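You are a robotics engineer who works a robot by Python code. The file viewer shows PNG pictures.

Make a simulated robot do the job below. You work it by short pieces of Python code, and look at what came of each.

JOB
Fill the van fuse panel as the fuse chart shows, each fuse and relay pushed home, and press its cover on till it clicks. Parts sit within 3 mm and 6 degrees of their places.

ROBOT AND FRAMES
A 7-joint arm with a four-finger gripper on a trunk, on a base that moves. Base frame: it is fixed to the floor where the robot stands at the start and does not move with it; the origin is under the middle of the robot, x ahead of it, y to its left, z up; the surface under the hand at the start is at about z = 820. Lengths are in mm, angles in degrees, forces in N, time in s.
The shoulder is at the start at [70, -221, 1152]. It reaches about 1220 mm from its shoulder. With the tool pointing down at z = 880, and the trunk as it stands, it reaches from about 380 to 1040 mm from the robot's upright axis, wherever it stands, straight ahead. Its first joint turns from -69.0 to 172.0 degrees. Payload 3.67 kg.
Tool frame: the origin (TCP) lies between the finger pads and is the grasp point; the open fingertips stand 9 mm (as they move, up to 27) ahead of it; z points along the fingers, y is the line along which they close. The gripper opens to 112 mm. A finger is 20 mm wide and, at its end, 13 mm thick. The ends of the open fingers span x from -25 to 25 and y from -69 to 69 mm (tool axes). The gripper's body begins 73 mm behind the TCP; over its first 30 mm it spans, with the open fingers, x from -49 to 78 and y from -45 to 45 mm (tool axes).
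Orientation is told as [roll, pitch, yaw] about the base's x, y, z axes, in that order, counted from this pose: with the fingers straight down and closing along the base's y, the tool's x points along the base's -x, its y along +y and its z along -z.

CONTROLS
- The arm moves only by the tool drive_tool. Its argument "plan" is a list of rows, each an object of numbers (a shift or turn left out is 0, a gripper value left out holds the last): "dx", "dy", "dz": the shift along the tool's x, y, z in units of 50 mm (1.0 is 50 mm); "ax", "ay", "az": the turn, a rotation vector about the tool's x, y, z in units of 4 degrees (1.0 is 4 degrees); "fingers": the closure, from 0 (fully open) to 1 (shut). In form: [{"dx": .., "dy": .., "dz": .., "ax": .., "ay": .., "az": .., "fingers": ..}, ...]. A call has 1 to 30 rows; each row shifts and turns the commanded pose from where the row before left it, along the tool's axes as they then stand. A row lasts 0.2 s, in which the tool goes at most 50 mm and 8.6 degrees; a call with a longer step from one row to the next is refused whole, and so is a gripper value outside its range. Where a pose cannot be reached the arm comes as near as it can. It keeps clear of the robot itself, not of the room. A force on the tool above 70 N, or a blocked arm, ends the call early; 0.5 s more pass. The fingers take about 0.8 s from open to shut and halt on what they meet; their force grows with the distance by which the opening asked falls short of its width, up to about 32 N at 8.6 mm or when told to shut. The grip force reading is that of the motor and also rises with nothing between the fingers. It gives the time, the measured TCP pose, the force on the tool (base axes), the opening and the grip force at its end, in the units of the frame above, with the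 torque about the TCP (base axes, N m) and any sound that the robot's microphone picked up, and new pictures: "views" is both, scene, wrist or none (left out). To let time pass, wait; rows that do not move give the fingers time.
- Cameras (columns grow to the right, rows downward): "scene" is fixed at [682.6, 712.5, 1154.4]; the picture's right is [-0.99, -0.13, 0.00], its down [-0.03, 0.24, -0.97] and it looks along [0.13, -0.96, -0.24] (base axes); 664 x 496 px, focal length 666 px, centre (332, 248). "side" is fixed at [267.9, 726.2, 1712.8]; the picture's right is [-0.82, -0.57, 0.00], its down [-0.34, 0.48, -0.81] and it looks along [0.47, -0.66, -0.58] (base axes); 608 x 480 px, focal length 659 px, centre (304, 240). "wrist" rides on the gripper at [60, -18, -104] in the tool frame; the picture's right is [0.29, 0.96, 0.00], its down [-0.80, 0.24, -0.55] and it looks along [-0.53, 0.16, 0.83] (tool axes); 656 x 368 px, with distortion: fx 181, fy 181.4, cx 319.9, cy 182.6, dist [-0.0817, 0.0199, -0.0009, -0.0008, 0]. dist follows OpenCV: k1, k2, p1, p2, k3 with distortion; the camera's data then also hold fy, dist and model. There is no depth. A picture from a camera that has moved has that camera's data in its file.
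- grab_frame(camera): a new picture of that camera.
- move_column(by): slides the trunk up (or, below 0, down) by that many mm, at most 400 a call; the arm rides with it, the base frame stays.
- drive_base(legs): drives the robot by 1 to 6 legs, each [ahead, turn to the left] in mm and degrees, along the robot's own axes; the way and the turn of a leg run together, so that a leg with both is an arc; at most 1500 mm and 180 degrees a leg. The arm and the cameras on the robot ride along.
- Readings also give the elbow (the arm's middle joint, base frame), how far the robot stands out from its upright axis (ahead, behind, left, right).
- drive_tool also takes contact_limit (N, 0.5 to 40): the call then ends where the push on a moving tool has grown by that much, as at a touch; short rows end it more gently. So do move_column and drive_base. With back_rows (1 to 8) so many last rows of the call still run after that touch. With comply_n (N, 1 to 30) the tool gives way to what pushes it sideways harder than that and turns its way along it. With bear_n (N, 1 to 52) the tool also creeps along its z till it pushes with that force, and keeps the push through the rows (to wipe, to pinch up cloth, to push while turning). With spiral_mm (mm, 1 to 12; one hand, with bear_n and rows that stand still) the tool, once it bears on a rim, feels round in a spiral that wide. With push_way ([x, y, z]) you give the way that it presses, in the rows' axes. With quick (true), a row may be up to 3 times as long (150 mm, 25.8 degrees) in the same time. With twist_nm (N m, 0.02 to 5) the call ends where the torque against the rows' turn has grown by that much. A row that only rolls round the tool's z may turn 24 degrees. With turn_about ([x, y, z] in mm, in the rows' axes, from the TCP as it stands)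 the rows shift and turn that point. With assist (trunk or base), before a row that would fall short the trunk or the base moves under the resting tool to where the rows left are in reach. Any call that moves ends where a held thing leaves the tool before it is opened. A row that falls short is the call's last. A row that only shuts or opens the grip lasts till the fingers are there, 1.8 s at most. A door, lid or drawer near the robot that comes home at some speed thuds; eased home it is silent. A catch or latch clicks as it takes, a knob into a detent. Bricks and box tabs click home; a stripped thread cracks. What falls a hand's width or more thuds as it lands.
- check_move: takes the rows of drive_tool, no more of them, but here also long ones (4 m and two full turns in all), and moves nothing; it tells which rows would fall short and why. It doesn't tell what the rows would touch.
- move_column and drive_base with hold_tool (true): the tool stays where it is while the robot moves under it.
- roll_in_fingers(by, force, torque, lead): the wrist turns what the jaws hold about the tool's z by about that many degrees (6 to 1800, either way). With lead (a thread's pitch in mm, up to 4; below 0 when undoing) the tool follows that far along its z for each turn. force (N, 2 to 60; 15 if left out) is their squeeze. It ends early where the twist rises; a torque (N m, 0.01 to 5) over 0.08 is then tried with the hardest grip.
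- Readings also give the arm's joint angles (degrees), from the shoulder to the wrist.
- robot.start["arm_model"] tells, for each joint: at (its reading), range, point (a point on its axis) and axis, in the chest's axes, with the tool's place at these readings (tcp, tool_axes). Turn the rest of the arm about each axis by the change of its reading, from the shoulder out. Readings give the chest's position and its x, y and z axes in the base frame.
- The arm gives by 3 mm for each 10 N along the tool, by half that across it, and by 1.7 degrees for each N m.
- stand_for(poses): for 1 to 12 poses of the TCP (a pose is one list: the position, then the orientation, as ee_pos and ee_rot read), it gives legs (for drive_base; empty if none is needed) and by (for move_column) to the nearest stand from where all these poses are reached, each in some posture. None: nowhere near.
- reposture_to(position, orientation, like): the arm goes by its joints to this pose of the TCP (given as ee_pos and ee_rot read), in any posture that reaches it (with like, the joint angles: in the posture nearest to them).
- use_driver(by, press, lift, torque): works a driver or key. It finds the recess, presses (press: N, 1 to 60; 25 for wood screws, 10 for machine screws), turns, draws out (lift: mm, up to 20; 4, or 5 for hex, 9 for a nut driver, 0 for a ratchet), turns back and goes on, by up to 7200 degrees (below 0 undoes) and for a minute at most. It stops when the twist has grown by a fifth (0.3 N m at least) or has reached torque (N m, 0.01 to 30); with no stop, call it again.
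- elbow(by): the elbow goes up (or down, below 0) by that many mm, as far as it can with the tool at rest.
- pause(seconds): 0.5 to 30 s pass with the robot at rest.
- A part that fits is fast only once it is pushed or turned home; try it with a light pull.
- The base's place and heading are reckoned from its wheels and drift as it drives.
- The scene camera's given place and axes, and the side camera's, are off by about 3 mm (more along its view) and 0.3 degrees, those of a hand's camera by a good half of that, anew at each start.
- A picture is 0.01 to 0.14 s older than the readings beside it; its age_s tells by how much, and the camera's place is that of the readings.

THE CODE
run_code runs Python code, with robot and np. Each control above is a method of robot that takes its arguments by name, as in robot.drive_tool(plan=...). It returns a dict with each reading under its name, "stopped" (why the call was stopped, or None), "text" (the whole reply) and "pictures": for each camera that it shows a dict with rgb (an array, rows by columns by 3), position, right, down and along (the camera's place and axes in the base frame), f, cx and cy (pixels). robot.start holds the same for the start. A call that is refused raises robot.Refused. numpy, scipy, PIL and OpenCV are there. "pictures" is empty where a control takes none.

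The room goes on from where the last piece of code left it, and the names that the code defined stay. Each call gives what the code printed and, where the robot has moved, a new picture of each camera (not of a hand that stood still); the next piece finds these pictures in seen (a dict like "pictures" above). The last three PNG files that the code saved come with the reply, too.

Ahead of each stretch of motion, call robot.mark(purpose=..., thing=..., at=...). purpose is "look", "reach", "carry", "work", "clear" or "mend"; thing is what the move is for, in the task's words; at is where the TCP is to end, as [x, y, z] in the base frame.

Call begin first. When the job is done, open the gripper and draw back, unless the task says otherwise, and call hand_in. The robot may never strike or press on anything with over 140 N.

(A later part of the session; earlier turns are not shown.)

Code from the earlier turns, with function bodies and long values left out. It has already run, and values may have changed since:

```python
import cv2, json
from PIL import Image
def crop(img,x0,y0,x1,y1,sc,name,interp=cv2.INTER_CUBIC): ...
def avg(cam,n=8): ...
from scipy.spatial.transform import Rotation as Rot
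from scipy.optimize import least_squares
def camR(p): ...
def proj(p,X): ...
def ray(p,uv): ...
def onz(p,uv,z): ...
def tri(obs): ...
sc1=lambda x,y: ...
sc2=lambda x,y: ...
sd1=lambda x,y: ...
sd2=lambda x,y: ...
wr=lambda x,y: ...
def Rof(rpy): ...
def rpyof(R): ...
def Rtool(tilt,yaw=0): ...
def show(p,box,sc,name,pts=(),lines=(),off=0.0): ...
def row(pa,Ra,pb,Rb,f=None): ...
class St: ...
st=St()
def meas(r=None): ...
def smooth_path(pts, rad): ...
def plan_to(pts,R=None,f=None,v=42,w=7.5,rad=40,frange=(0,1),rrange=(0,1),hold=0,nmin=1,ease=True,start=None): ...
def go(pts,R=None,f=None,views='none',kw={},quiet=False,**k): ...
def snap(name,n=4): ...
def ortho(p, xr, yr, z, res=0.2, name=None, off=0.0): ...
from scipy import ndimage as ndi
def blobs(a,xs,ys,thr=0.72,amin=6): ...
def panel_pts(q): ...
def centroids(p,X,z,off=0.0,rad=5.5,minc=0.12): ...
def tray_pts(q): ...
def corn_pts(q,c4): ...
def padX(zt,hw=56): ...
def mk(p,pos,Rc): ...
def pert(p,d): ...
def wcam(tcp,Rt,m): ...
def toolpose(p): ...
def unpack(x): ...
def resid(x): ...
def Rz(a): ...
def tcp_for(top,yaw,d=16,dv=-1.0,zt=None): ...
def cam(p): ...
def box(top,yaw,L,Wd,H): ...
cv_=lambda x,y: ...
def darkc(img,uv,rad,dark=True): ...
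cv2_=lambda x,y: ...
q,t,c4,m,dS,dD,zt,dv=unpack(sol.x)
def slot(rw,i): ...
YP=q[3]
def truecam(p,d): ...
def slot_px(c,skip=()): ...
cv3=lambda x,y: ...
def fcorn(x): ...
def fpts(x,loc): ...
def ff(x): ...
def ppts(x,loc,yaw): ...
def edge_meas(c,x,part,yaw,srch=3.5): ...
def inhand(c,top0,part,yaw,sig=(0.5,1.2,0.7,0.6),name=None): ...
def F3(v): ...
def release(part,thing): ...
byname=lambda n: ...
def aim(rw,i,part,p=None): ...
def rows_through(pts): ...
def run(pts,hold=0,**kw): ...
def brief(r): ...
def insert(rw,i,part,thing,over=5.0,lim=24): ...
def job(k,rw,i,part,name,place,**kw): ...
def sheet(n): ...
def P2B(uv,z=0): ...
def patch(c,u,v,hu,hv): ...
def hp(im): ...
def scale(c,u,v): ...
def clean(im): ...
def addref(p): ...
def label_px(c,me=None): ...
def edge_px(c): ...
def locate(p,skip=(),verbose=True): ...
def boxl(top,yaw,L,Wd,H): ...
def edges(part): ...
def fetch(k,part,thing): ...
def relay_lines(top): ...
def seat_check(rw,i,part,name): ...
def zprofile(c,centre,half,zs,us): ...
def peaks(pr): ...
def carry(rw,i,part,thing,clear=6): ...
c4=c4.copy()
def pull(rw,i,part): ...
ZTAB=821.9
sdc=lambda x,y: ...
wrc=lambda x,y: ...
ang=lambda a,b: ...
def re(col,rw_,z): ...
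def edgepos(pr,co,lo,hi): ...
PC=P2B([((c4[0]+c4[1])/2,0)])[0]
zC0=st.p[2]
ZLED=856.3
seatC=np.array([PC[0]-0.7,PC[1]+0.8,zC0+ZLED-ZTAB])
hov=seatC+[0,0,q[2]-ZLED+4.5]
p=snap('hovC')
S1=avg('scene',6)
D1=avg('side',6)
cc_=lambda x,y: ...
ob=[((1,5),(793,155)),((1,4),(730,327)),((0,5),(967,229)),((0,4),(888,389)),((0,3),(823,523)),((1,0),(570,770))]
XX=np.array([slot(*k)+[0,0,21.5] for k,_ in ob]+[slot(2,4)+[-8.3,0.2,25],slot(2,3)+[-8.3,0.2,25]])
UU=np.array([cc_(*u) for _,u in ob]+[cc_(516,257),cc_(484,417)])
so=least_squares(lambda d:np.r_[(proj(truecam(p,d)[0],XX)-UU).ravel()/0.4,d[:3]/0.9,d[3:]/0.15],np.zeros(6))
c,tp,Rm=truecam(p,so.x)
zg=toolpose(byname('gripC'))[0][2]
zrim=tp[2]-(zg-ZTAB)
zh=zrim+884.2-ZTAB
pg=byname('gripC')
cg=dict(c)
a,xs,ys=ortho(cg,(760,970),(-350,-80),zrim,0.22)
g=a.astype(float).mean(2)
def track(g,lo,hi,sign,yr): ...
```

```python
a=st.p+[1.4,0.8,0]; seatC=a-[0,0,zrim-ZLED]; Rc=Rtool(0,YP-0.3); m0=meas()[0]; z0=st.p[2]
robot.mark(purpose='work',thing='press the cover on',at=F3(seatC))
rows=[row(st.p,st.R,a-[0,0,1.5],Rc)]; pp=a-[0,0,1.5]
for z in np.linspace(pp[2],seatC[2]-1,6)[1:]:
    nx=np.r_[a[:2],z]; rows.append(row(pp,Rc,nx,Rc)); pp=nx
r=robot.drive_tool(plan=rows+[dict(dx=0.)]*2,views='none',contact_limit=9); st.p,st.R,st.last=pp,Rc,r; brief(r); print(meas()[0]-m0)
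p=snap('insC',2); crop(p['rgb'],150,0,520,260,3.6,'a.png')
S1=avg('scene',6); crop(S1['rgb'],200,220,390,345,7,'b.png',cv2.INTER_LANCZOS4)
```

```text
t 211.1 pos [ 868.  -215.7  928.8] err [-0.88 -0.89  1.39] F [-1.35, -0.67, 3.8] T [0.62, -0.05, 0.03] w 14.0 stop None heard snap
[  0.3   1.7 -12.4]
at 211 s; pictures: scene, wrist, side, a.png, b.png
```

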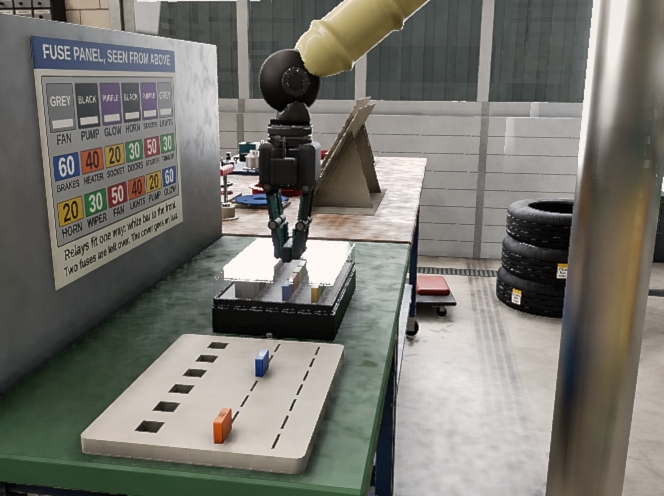

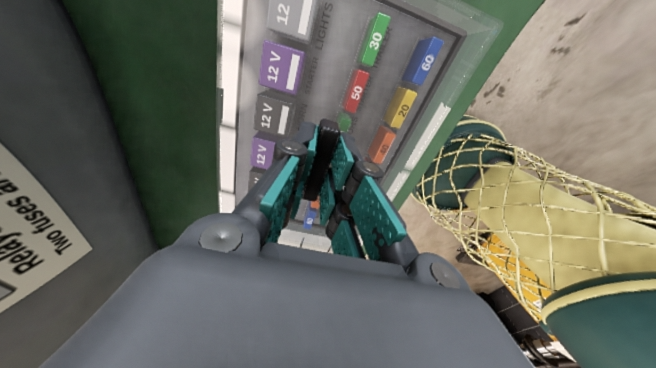

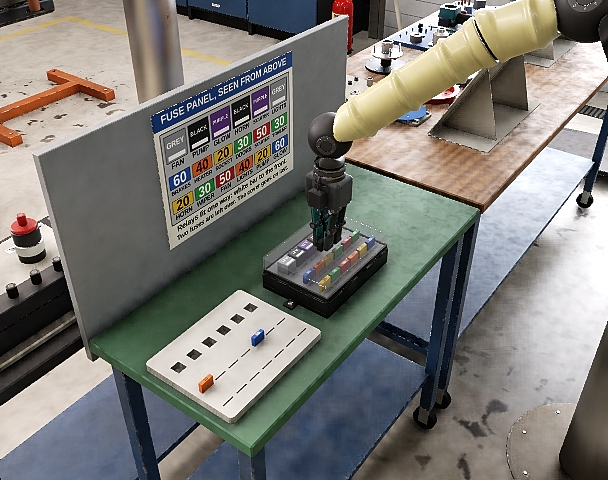

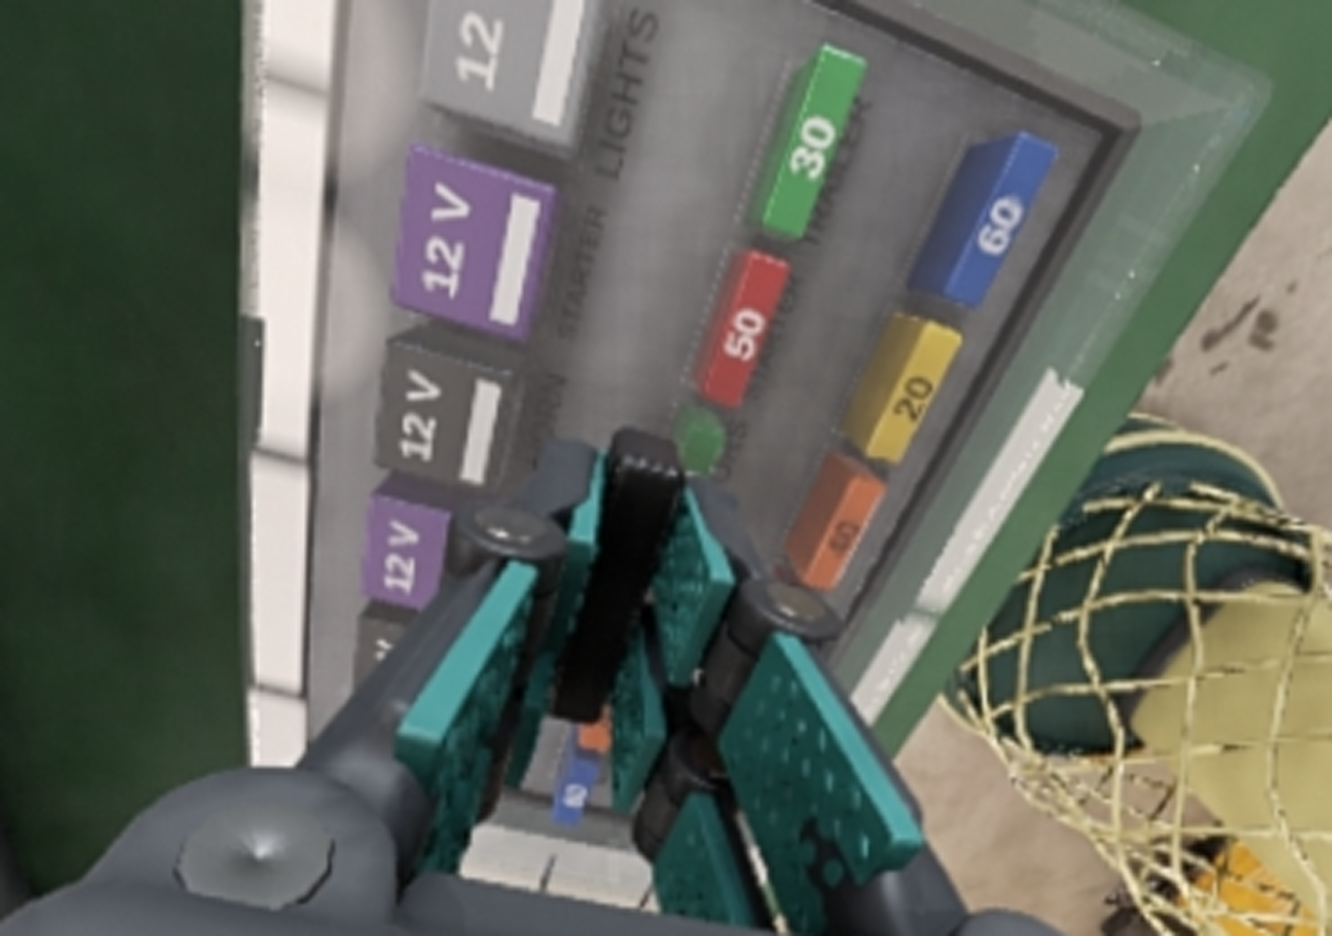

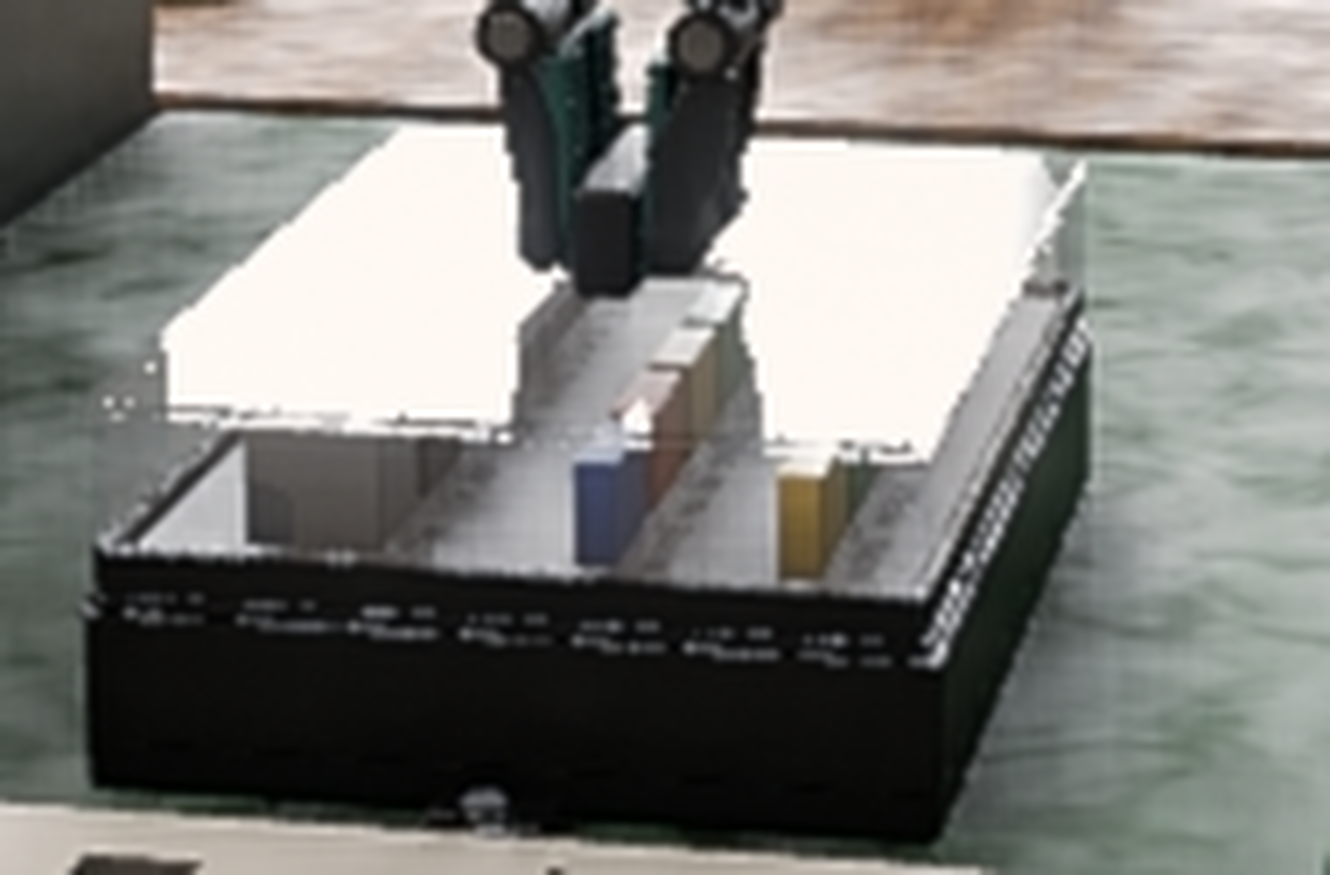

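```python
m1=meas()[0]; pz=st.p.copy()
r=run([pz-[0,0,3],pz-[0,0,6],pz-[0,0,9]],hold=2,contact_limit=36); print(meas()[0]-m1,r['ee_rot'],r['wrist_force'])
p=snap('pressC',2); crop(p['rgb'],150,0,520,260,3.6,'a.png')
S1=avg('scene',6); crop(S1['rgb'],200,220,390,345,7,'b.png',cv2.INTER_LANCZOS4)
D1=avg('side',6); crop(D1['rgb'],255,200,400,325,8,'c.png',cv2.INTER_LANCZOS4)
```

```text
t 212.3 pos [ 868.  -215.7  928.8] err [-0.88 -0.89 10.39] F [-2.24, -1.85, 20.53] T [-0.6, 0.12, -0.21] w 14.0 stop None heard None
[0. 0. 0.] [-0.4, 0.1, 88.3] [-1.9, -2.7, 19.9]
at 212 s; pictures: scene, wrist, side, a.png, b.png, c.png
```

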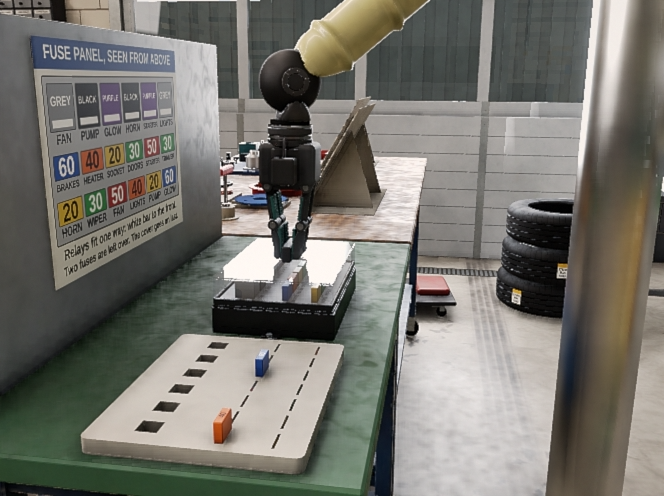

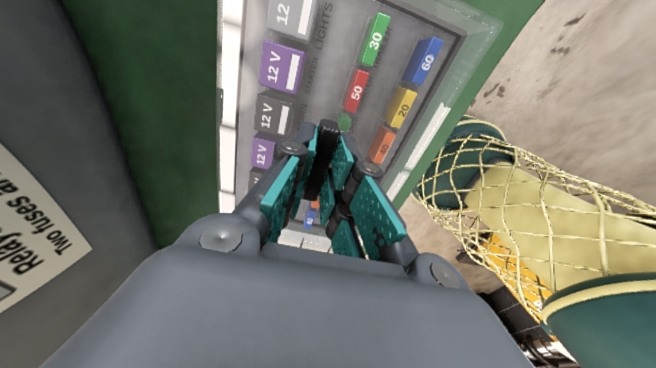

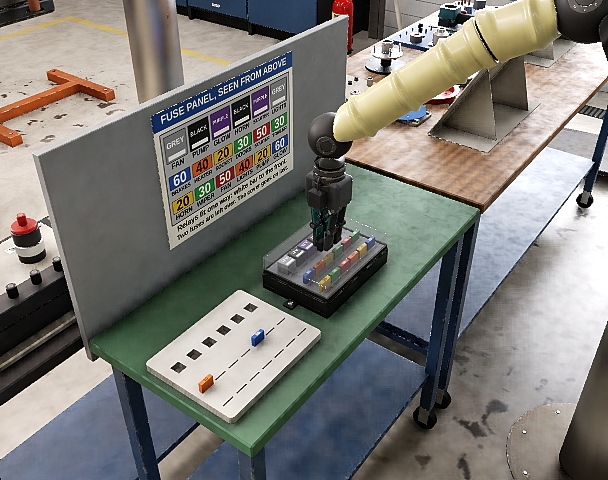

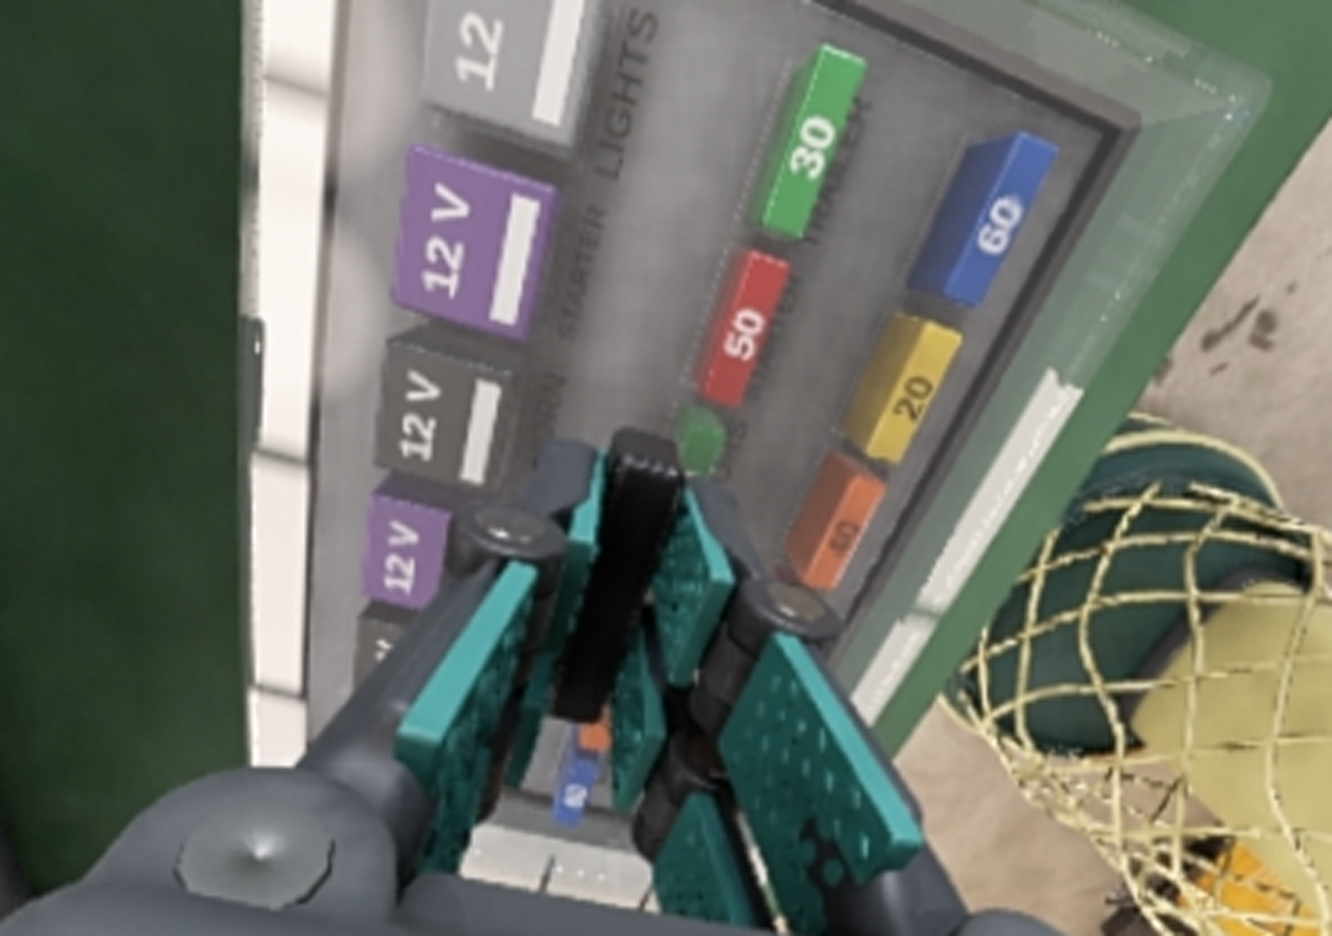

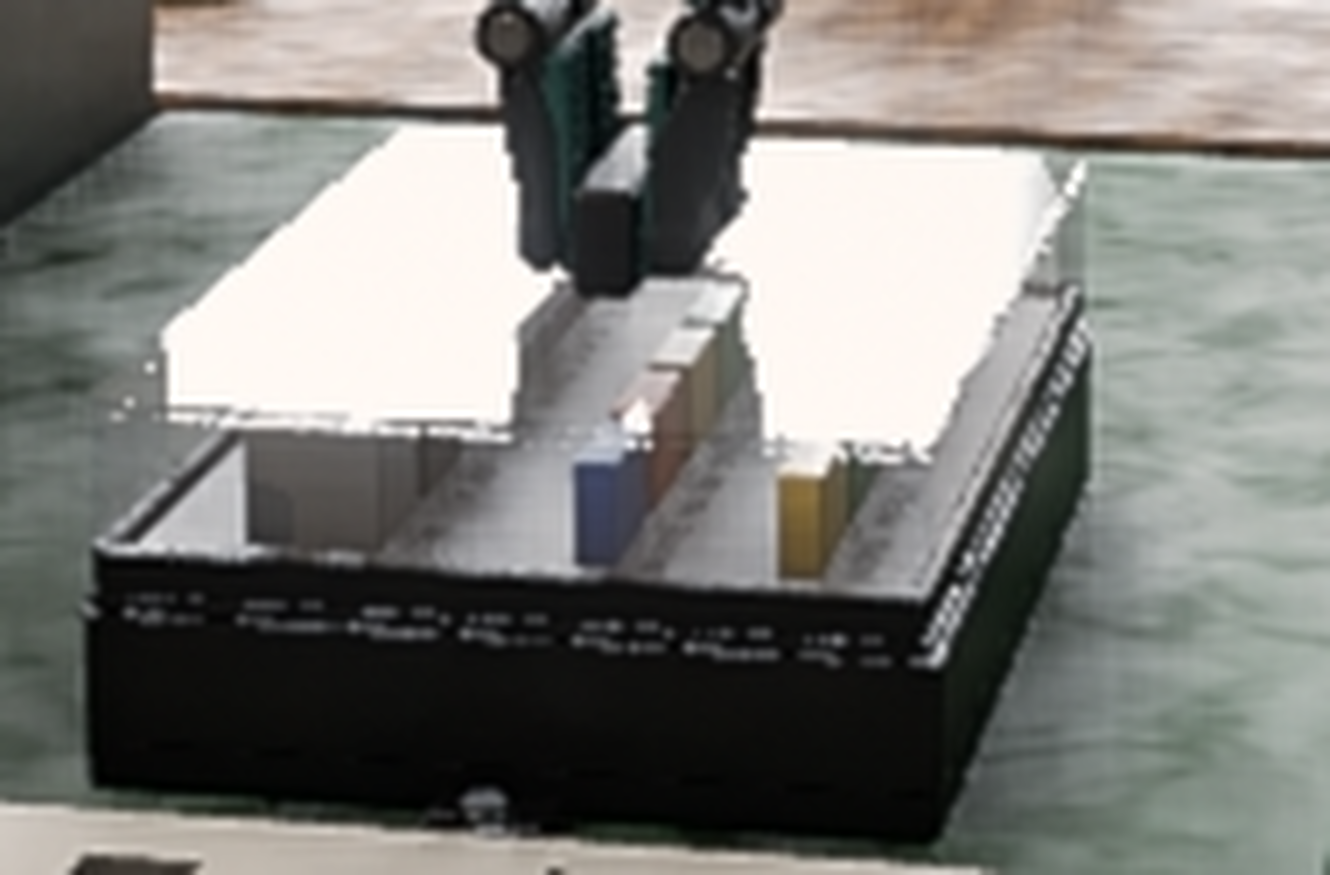

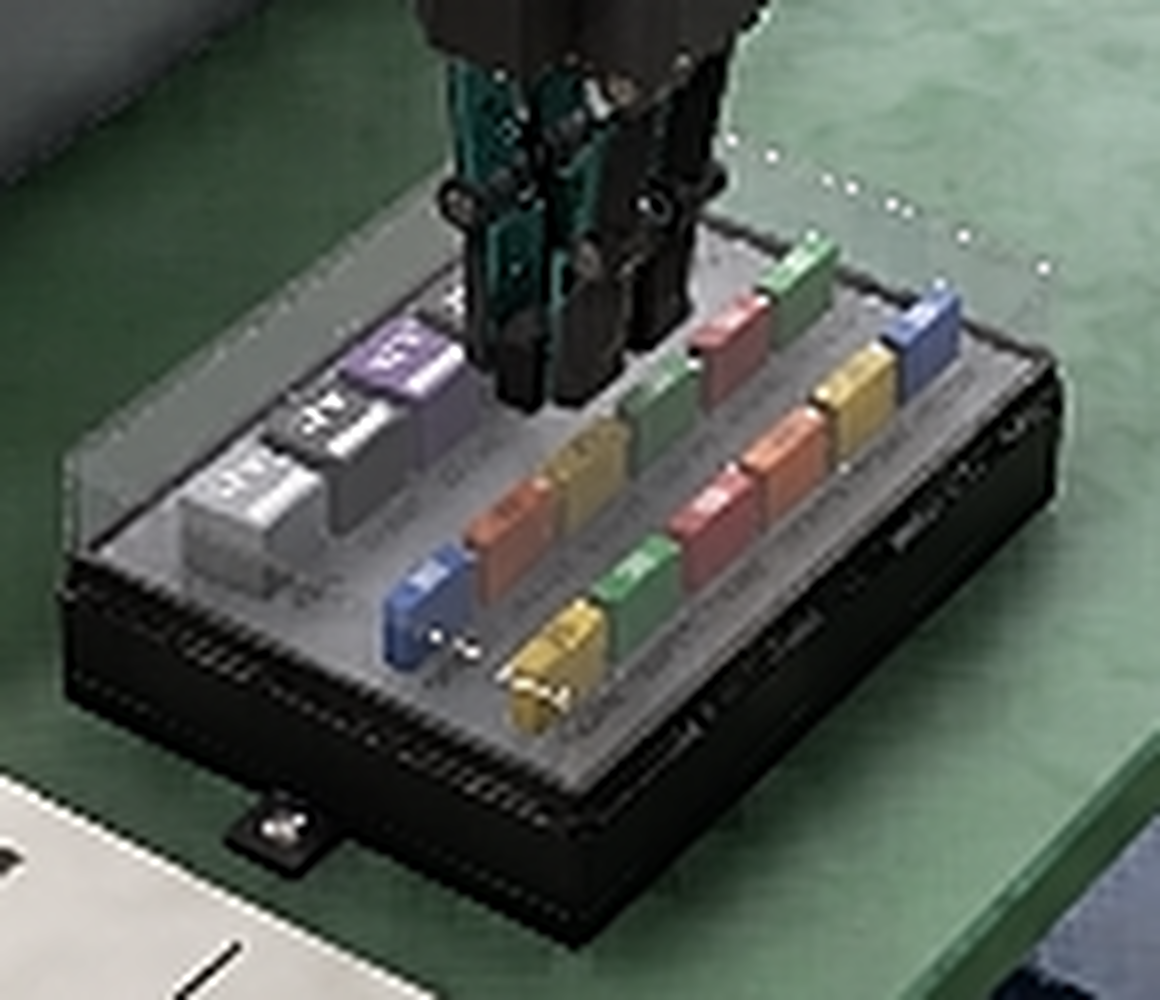

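```python
pz=st.p.copy()
r=run([pz+[0,0,6],pz+[0,0,11],pz+[0,0,14.2]],hold=2); print(meas()[0]-m1,r['wrist_force'])
```

```text
t 213.4 pos [ 868.1 -215.7  928.8] err [-0.78 -0.89 -3.81] F [-3.14, -1.02, -6.98] T [-0.61, 0.03, -0.03] w 14.0 stop None heard None
[0.1 0.  0. ] [-2.1, -0.8, -7.3]
at 213 s; pictures: scene, wrist, side
```

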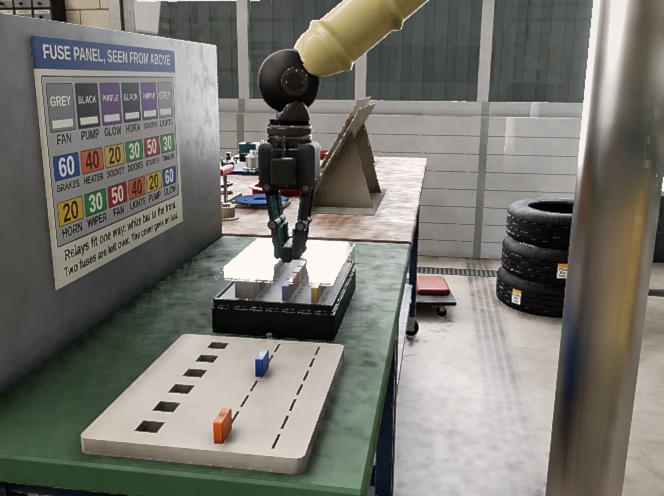

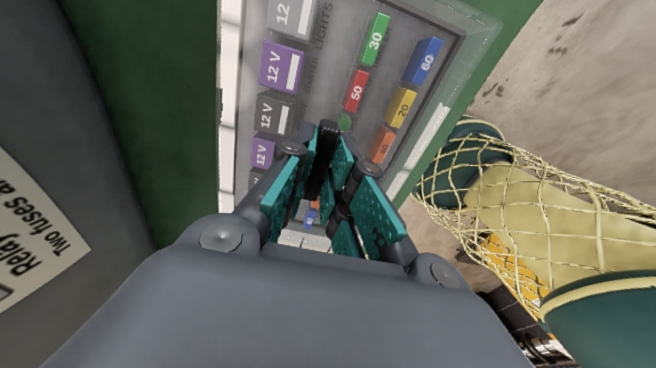

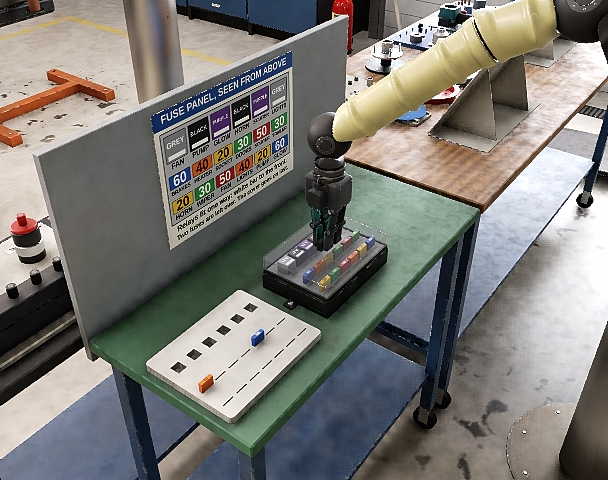

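```python
end=st.p+[-70,-60,150]
robot.mark(purpose='clear',thing='cover handle',at=F3(end))
go([st.p],f=0.68)
go([st.p+[0,0,70],end],f=0.0,rad=35,frange=(0.2,1),hold=1)
S1=avg('scene',6); crop(S1['rgb'],200,220,390,345,7,'b.png',cv2.INTER_LANCZOS4)
D1=avg('side',6); crop(D1['rgb'],255,200,400,325,8,'c.png',cv2.INTER_LANCZOS4)
p=snap('final',4); crop(p['rgb'],170,20,450,260,4.5,'a.png')
```

```text
t 214.8 pos [ 868.5 -215.7  928.6] err [-0.38 -0.89 -4.01] F [-0.76, -0.66, -0.72] T [-0.01, 0.03, 0.0] w 35.5 stop None heard None
  t 216.6 pos [ 796.1 -274.9 1082.2] err [-2.78 -0.09 -0.41] F [0.8, 0.5, -0.2] T [-0.01, 0.01, 0.0] w 111.6 stop None heard None
at 217 s; pictures: scene, wrist, side, b.png, c.png, a.png
```

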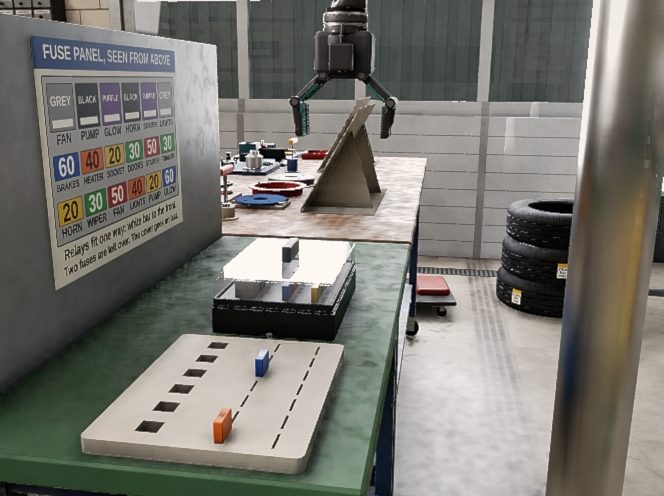

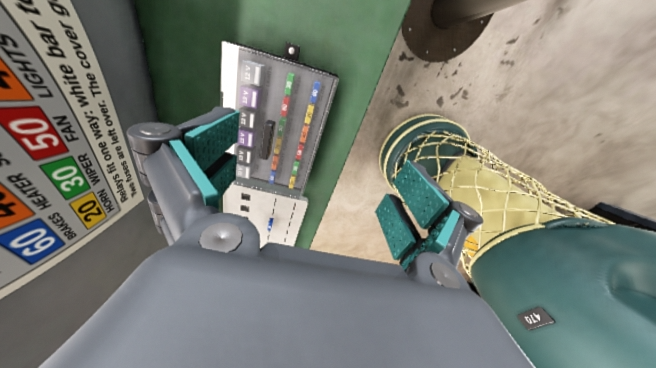

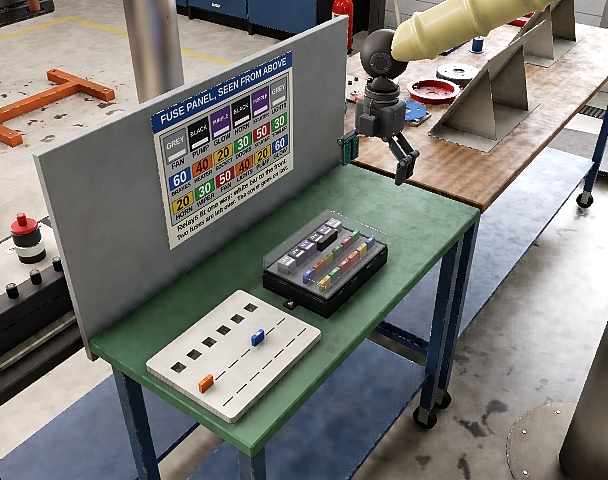

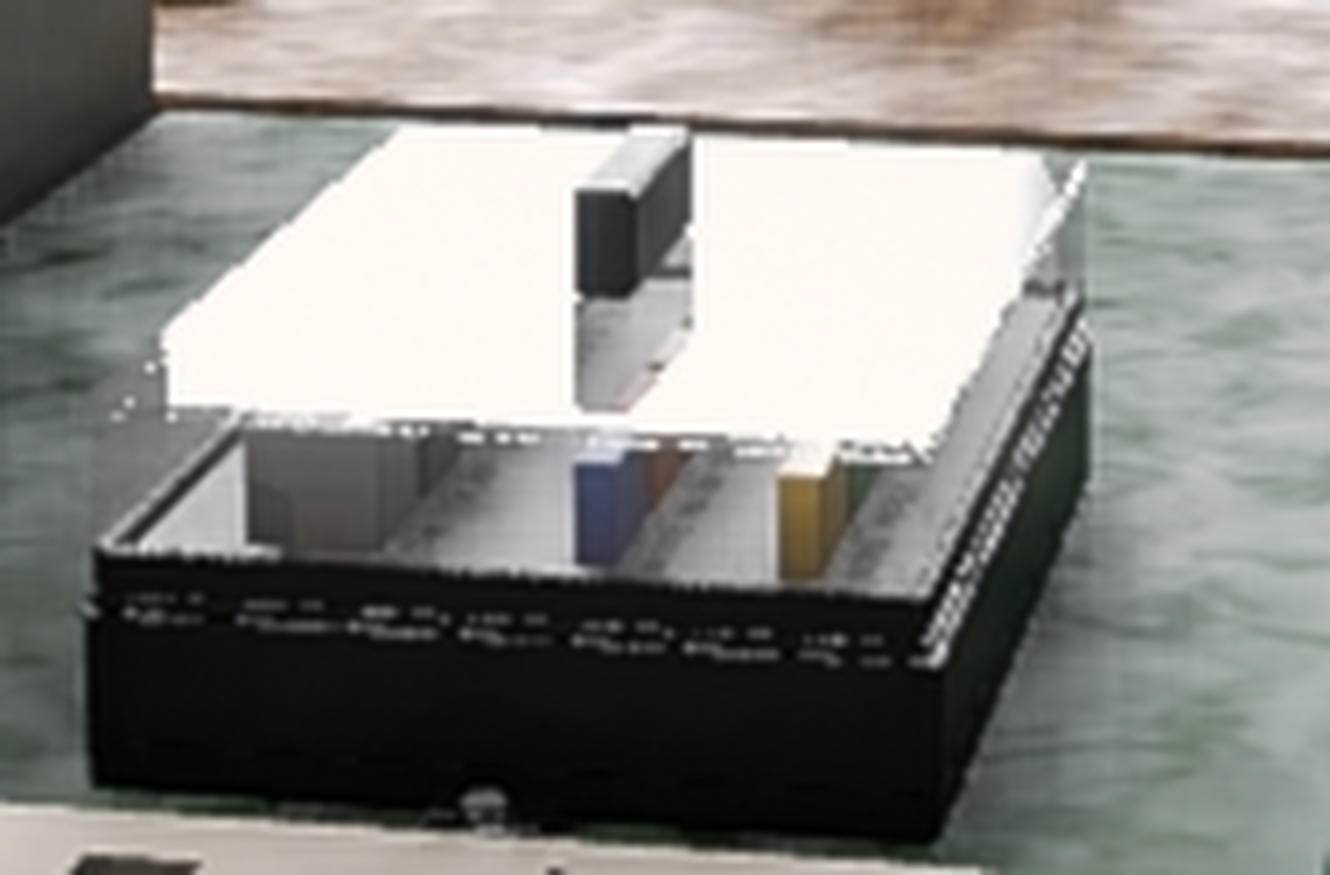

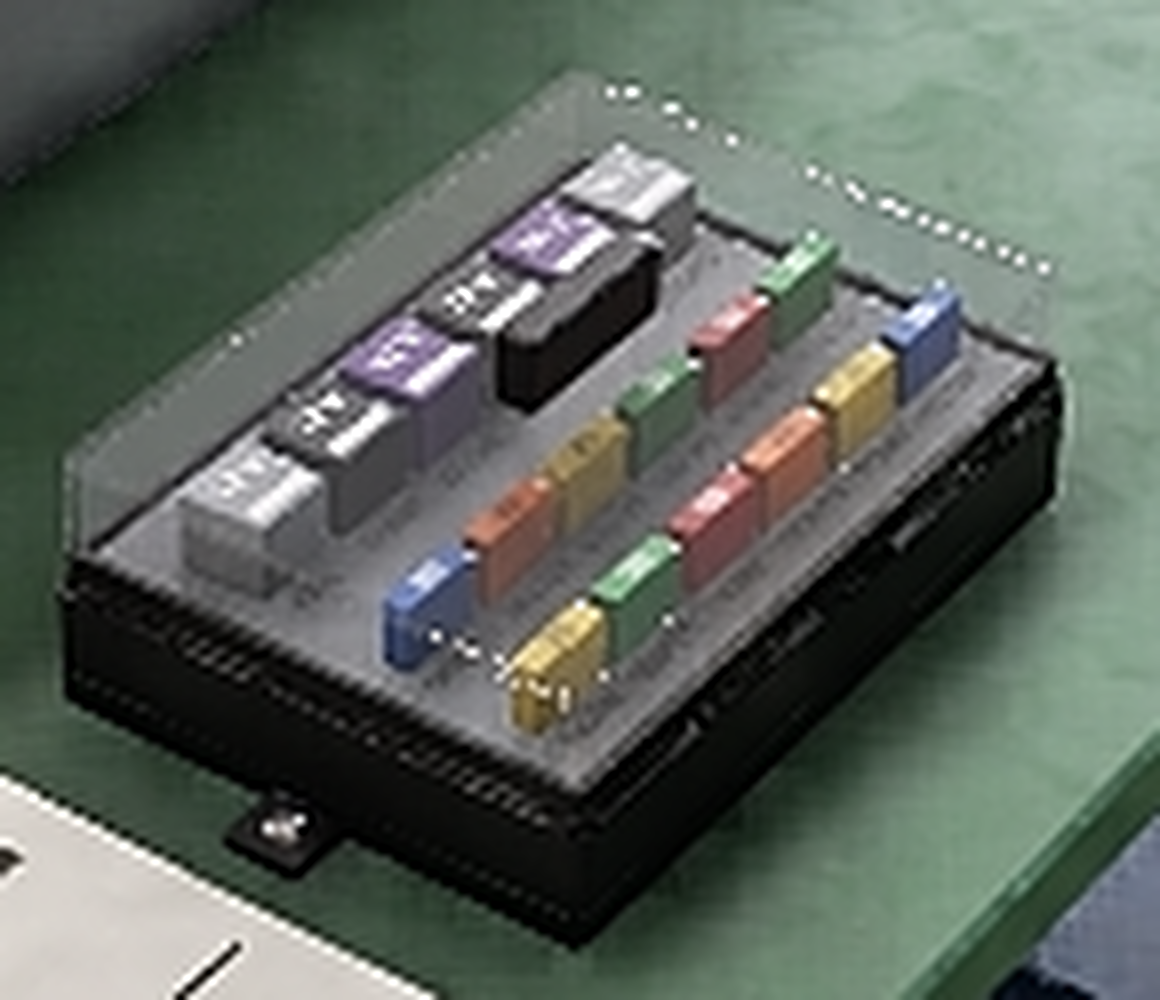

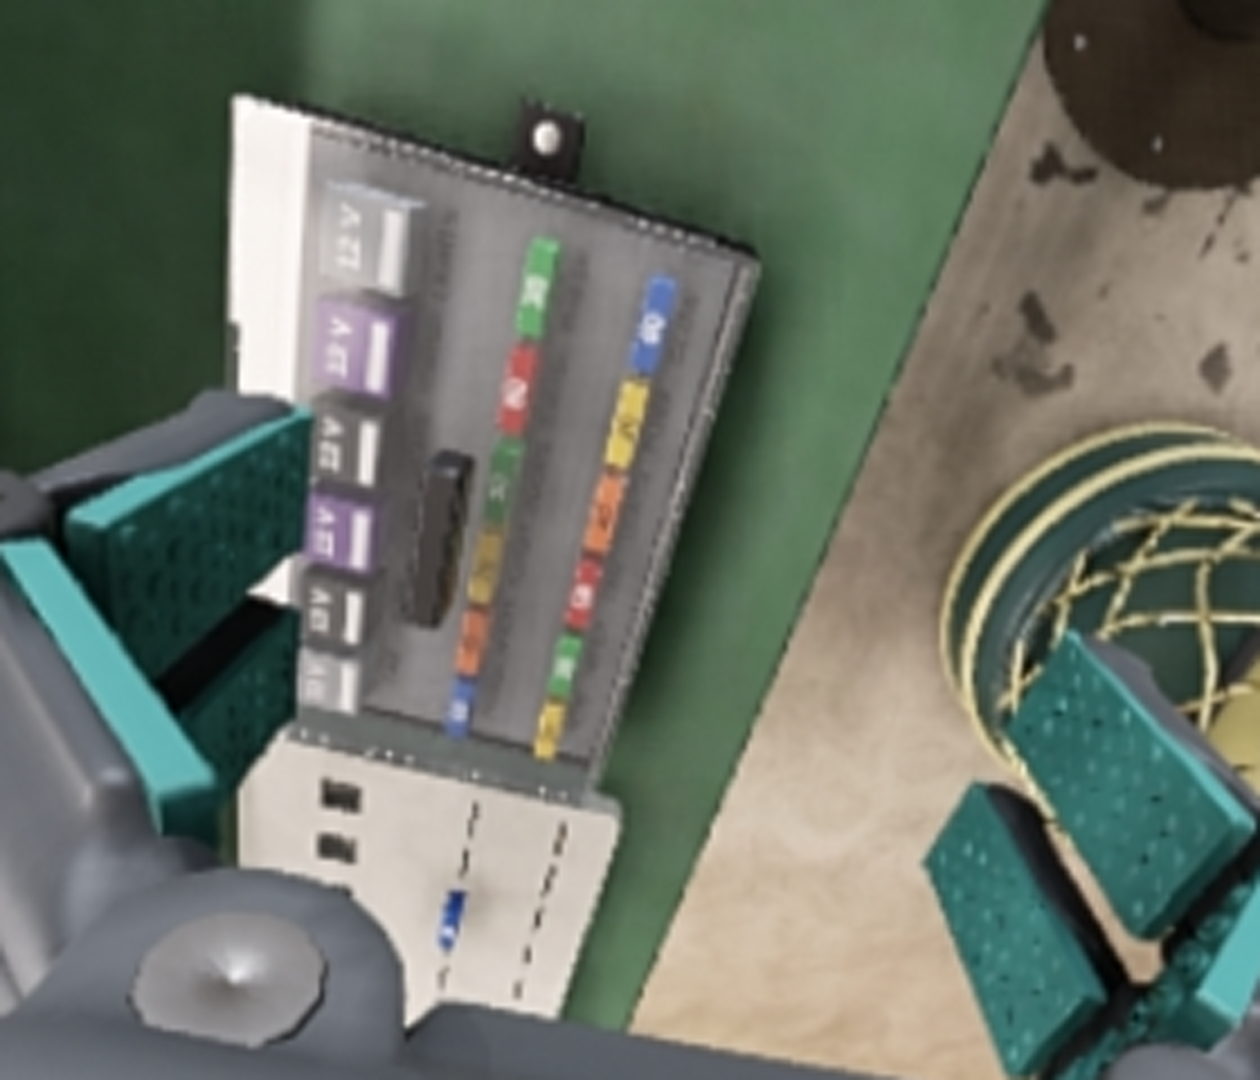

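Request:
hand_in()

```text
Handed in.
```

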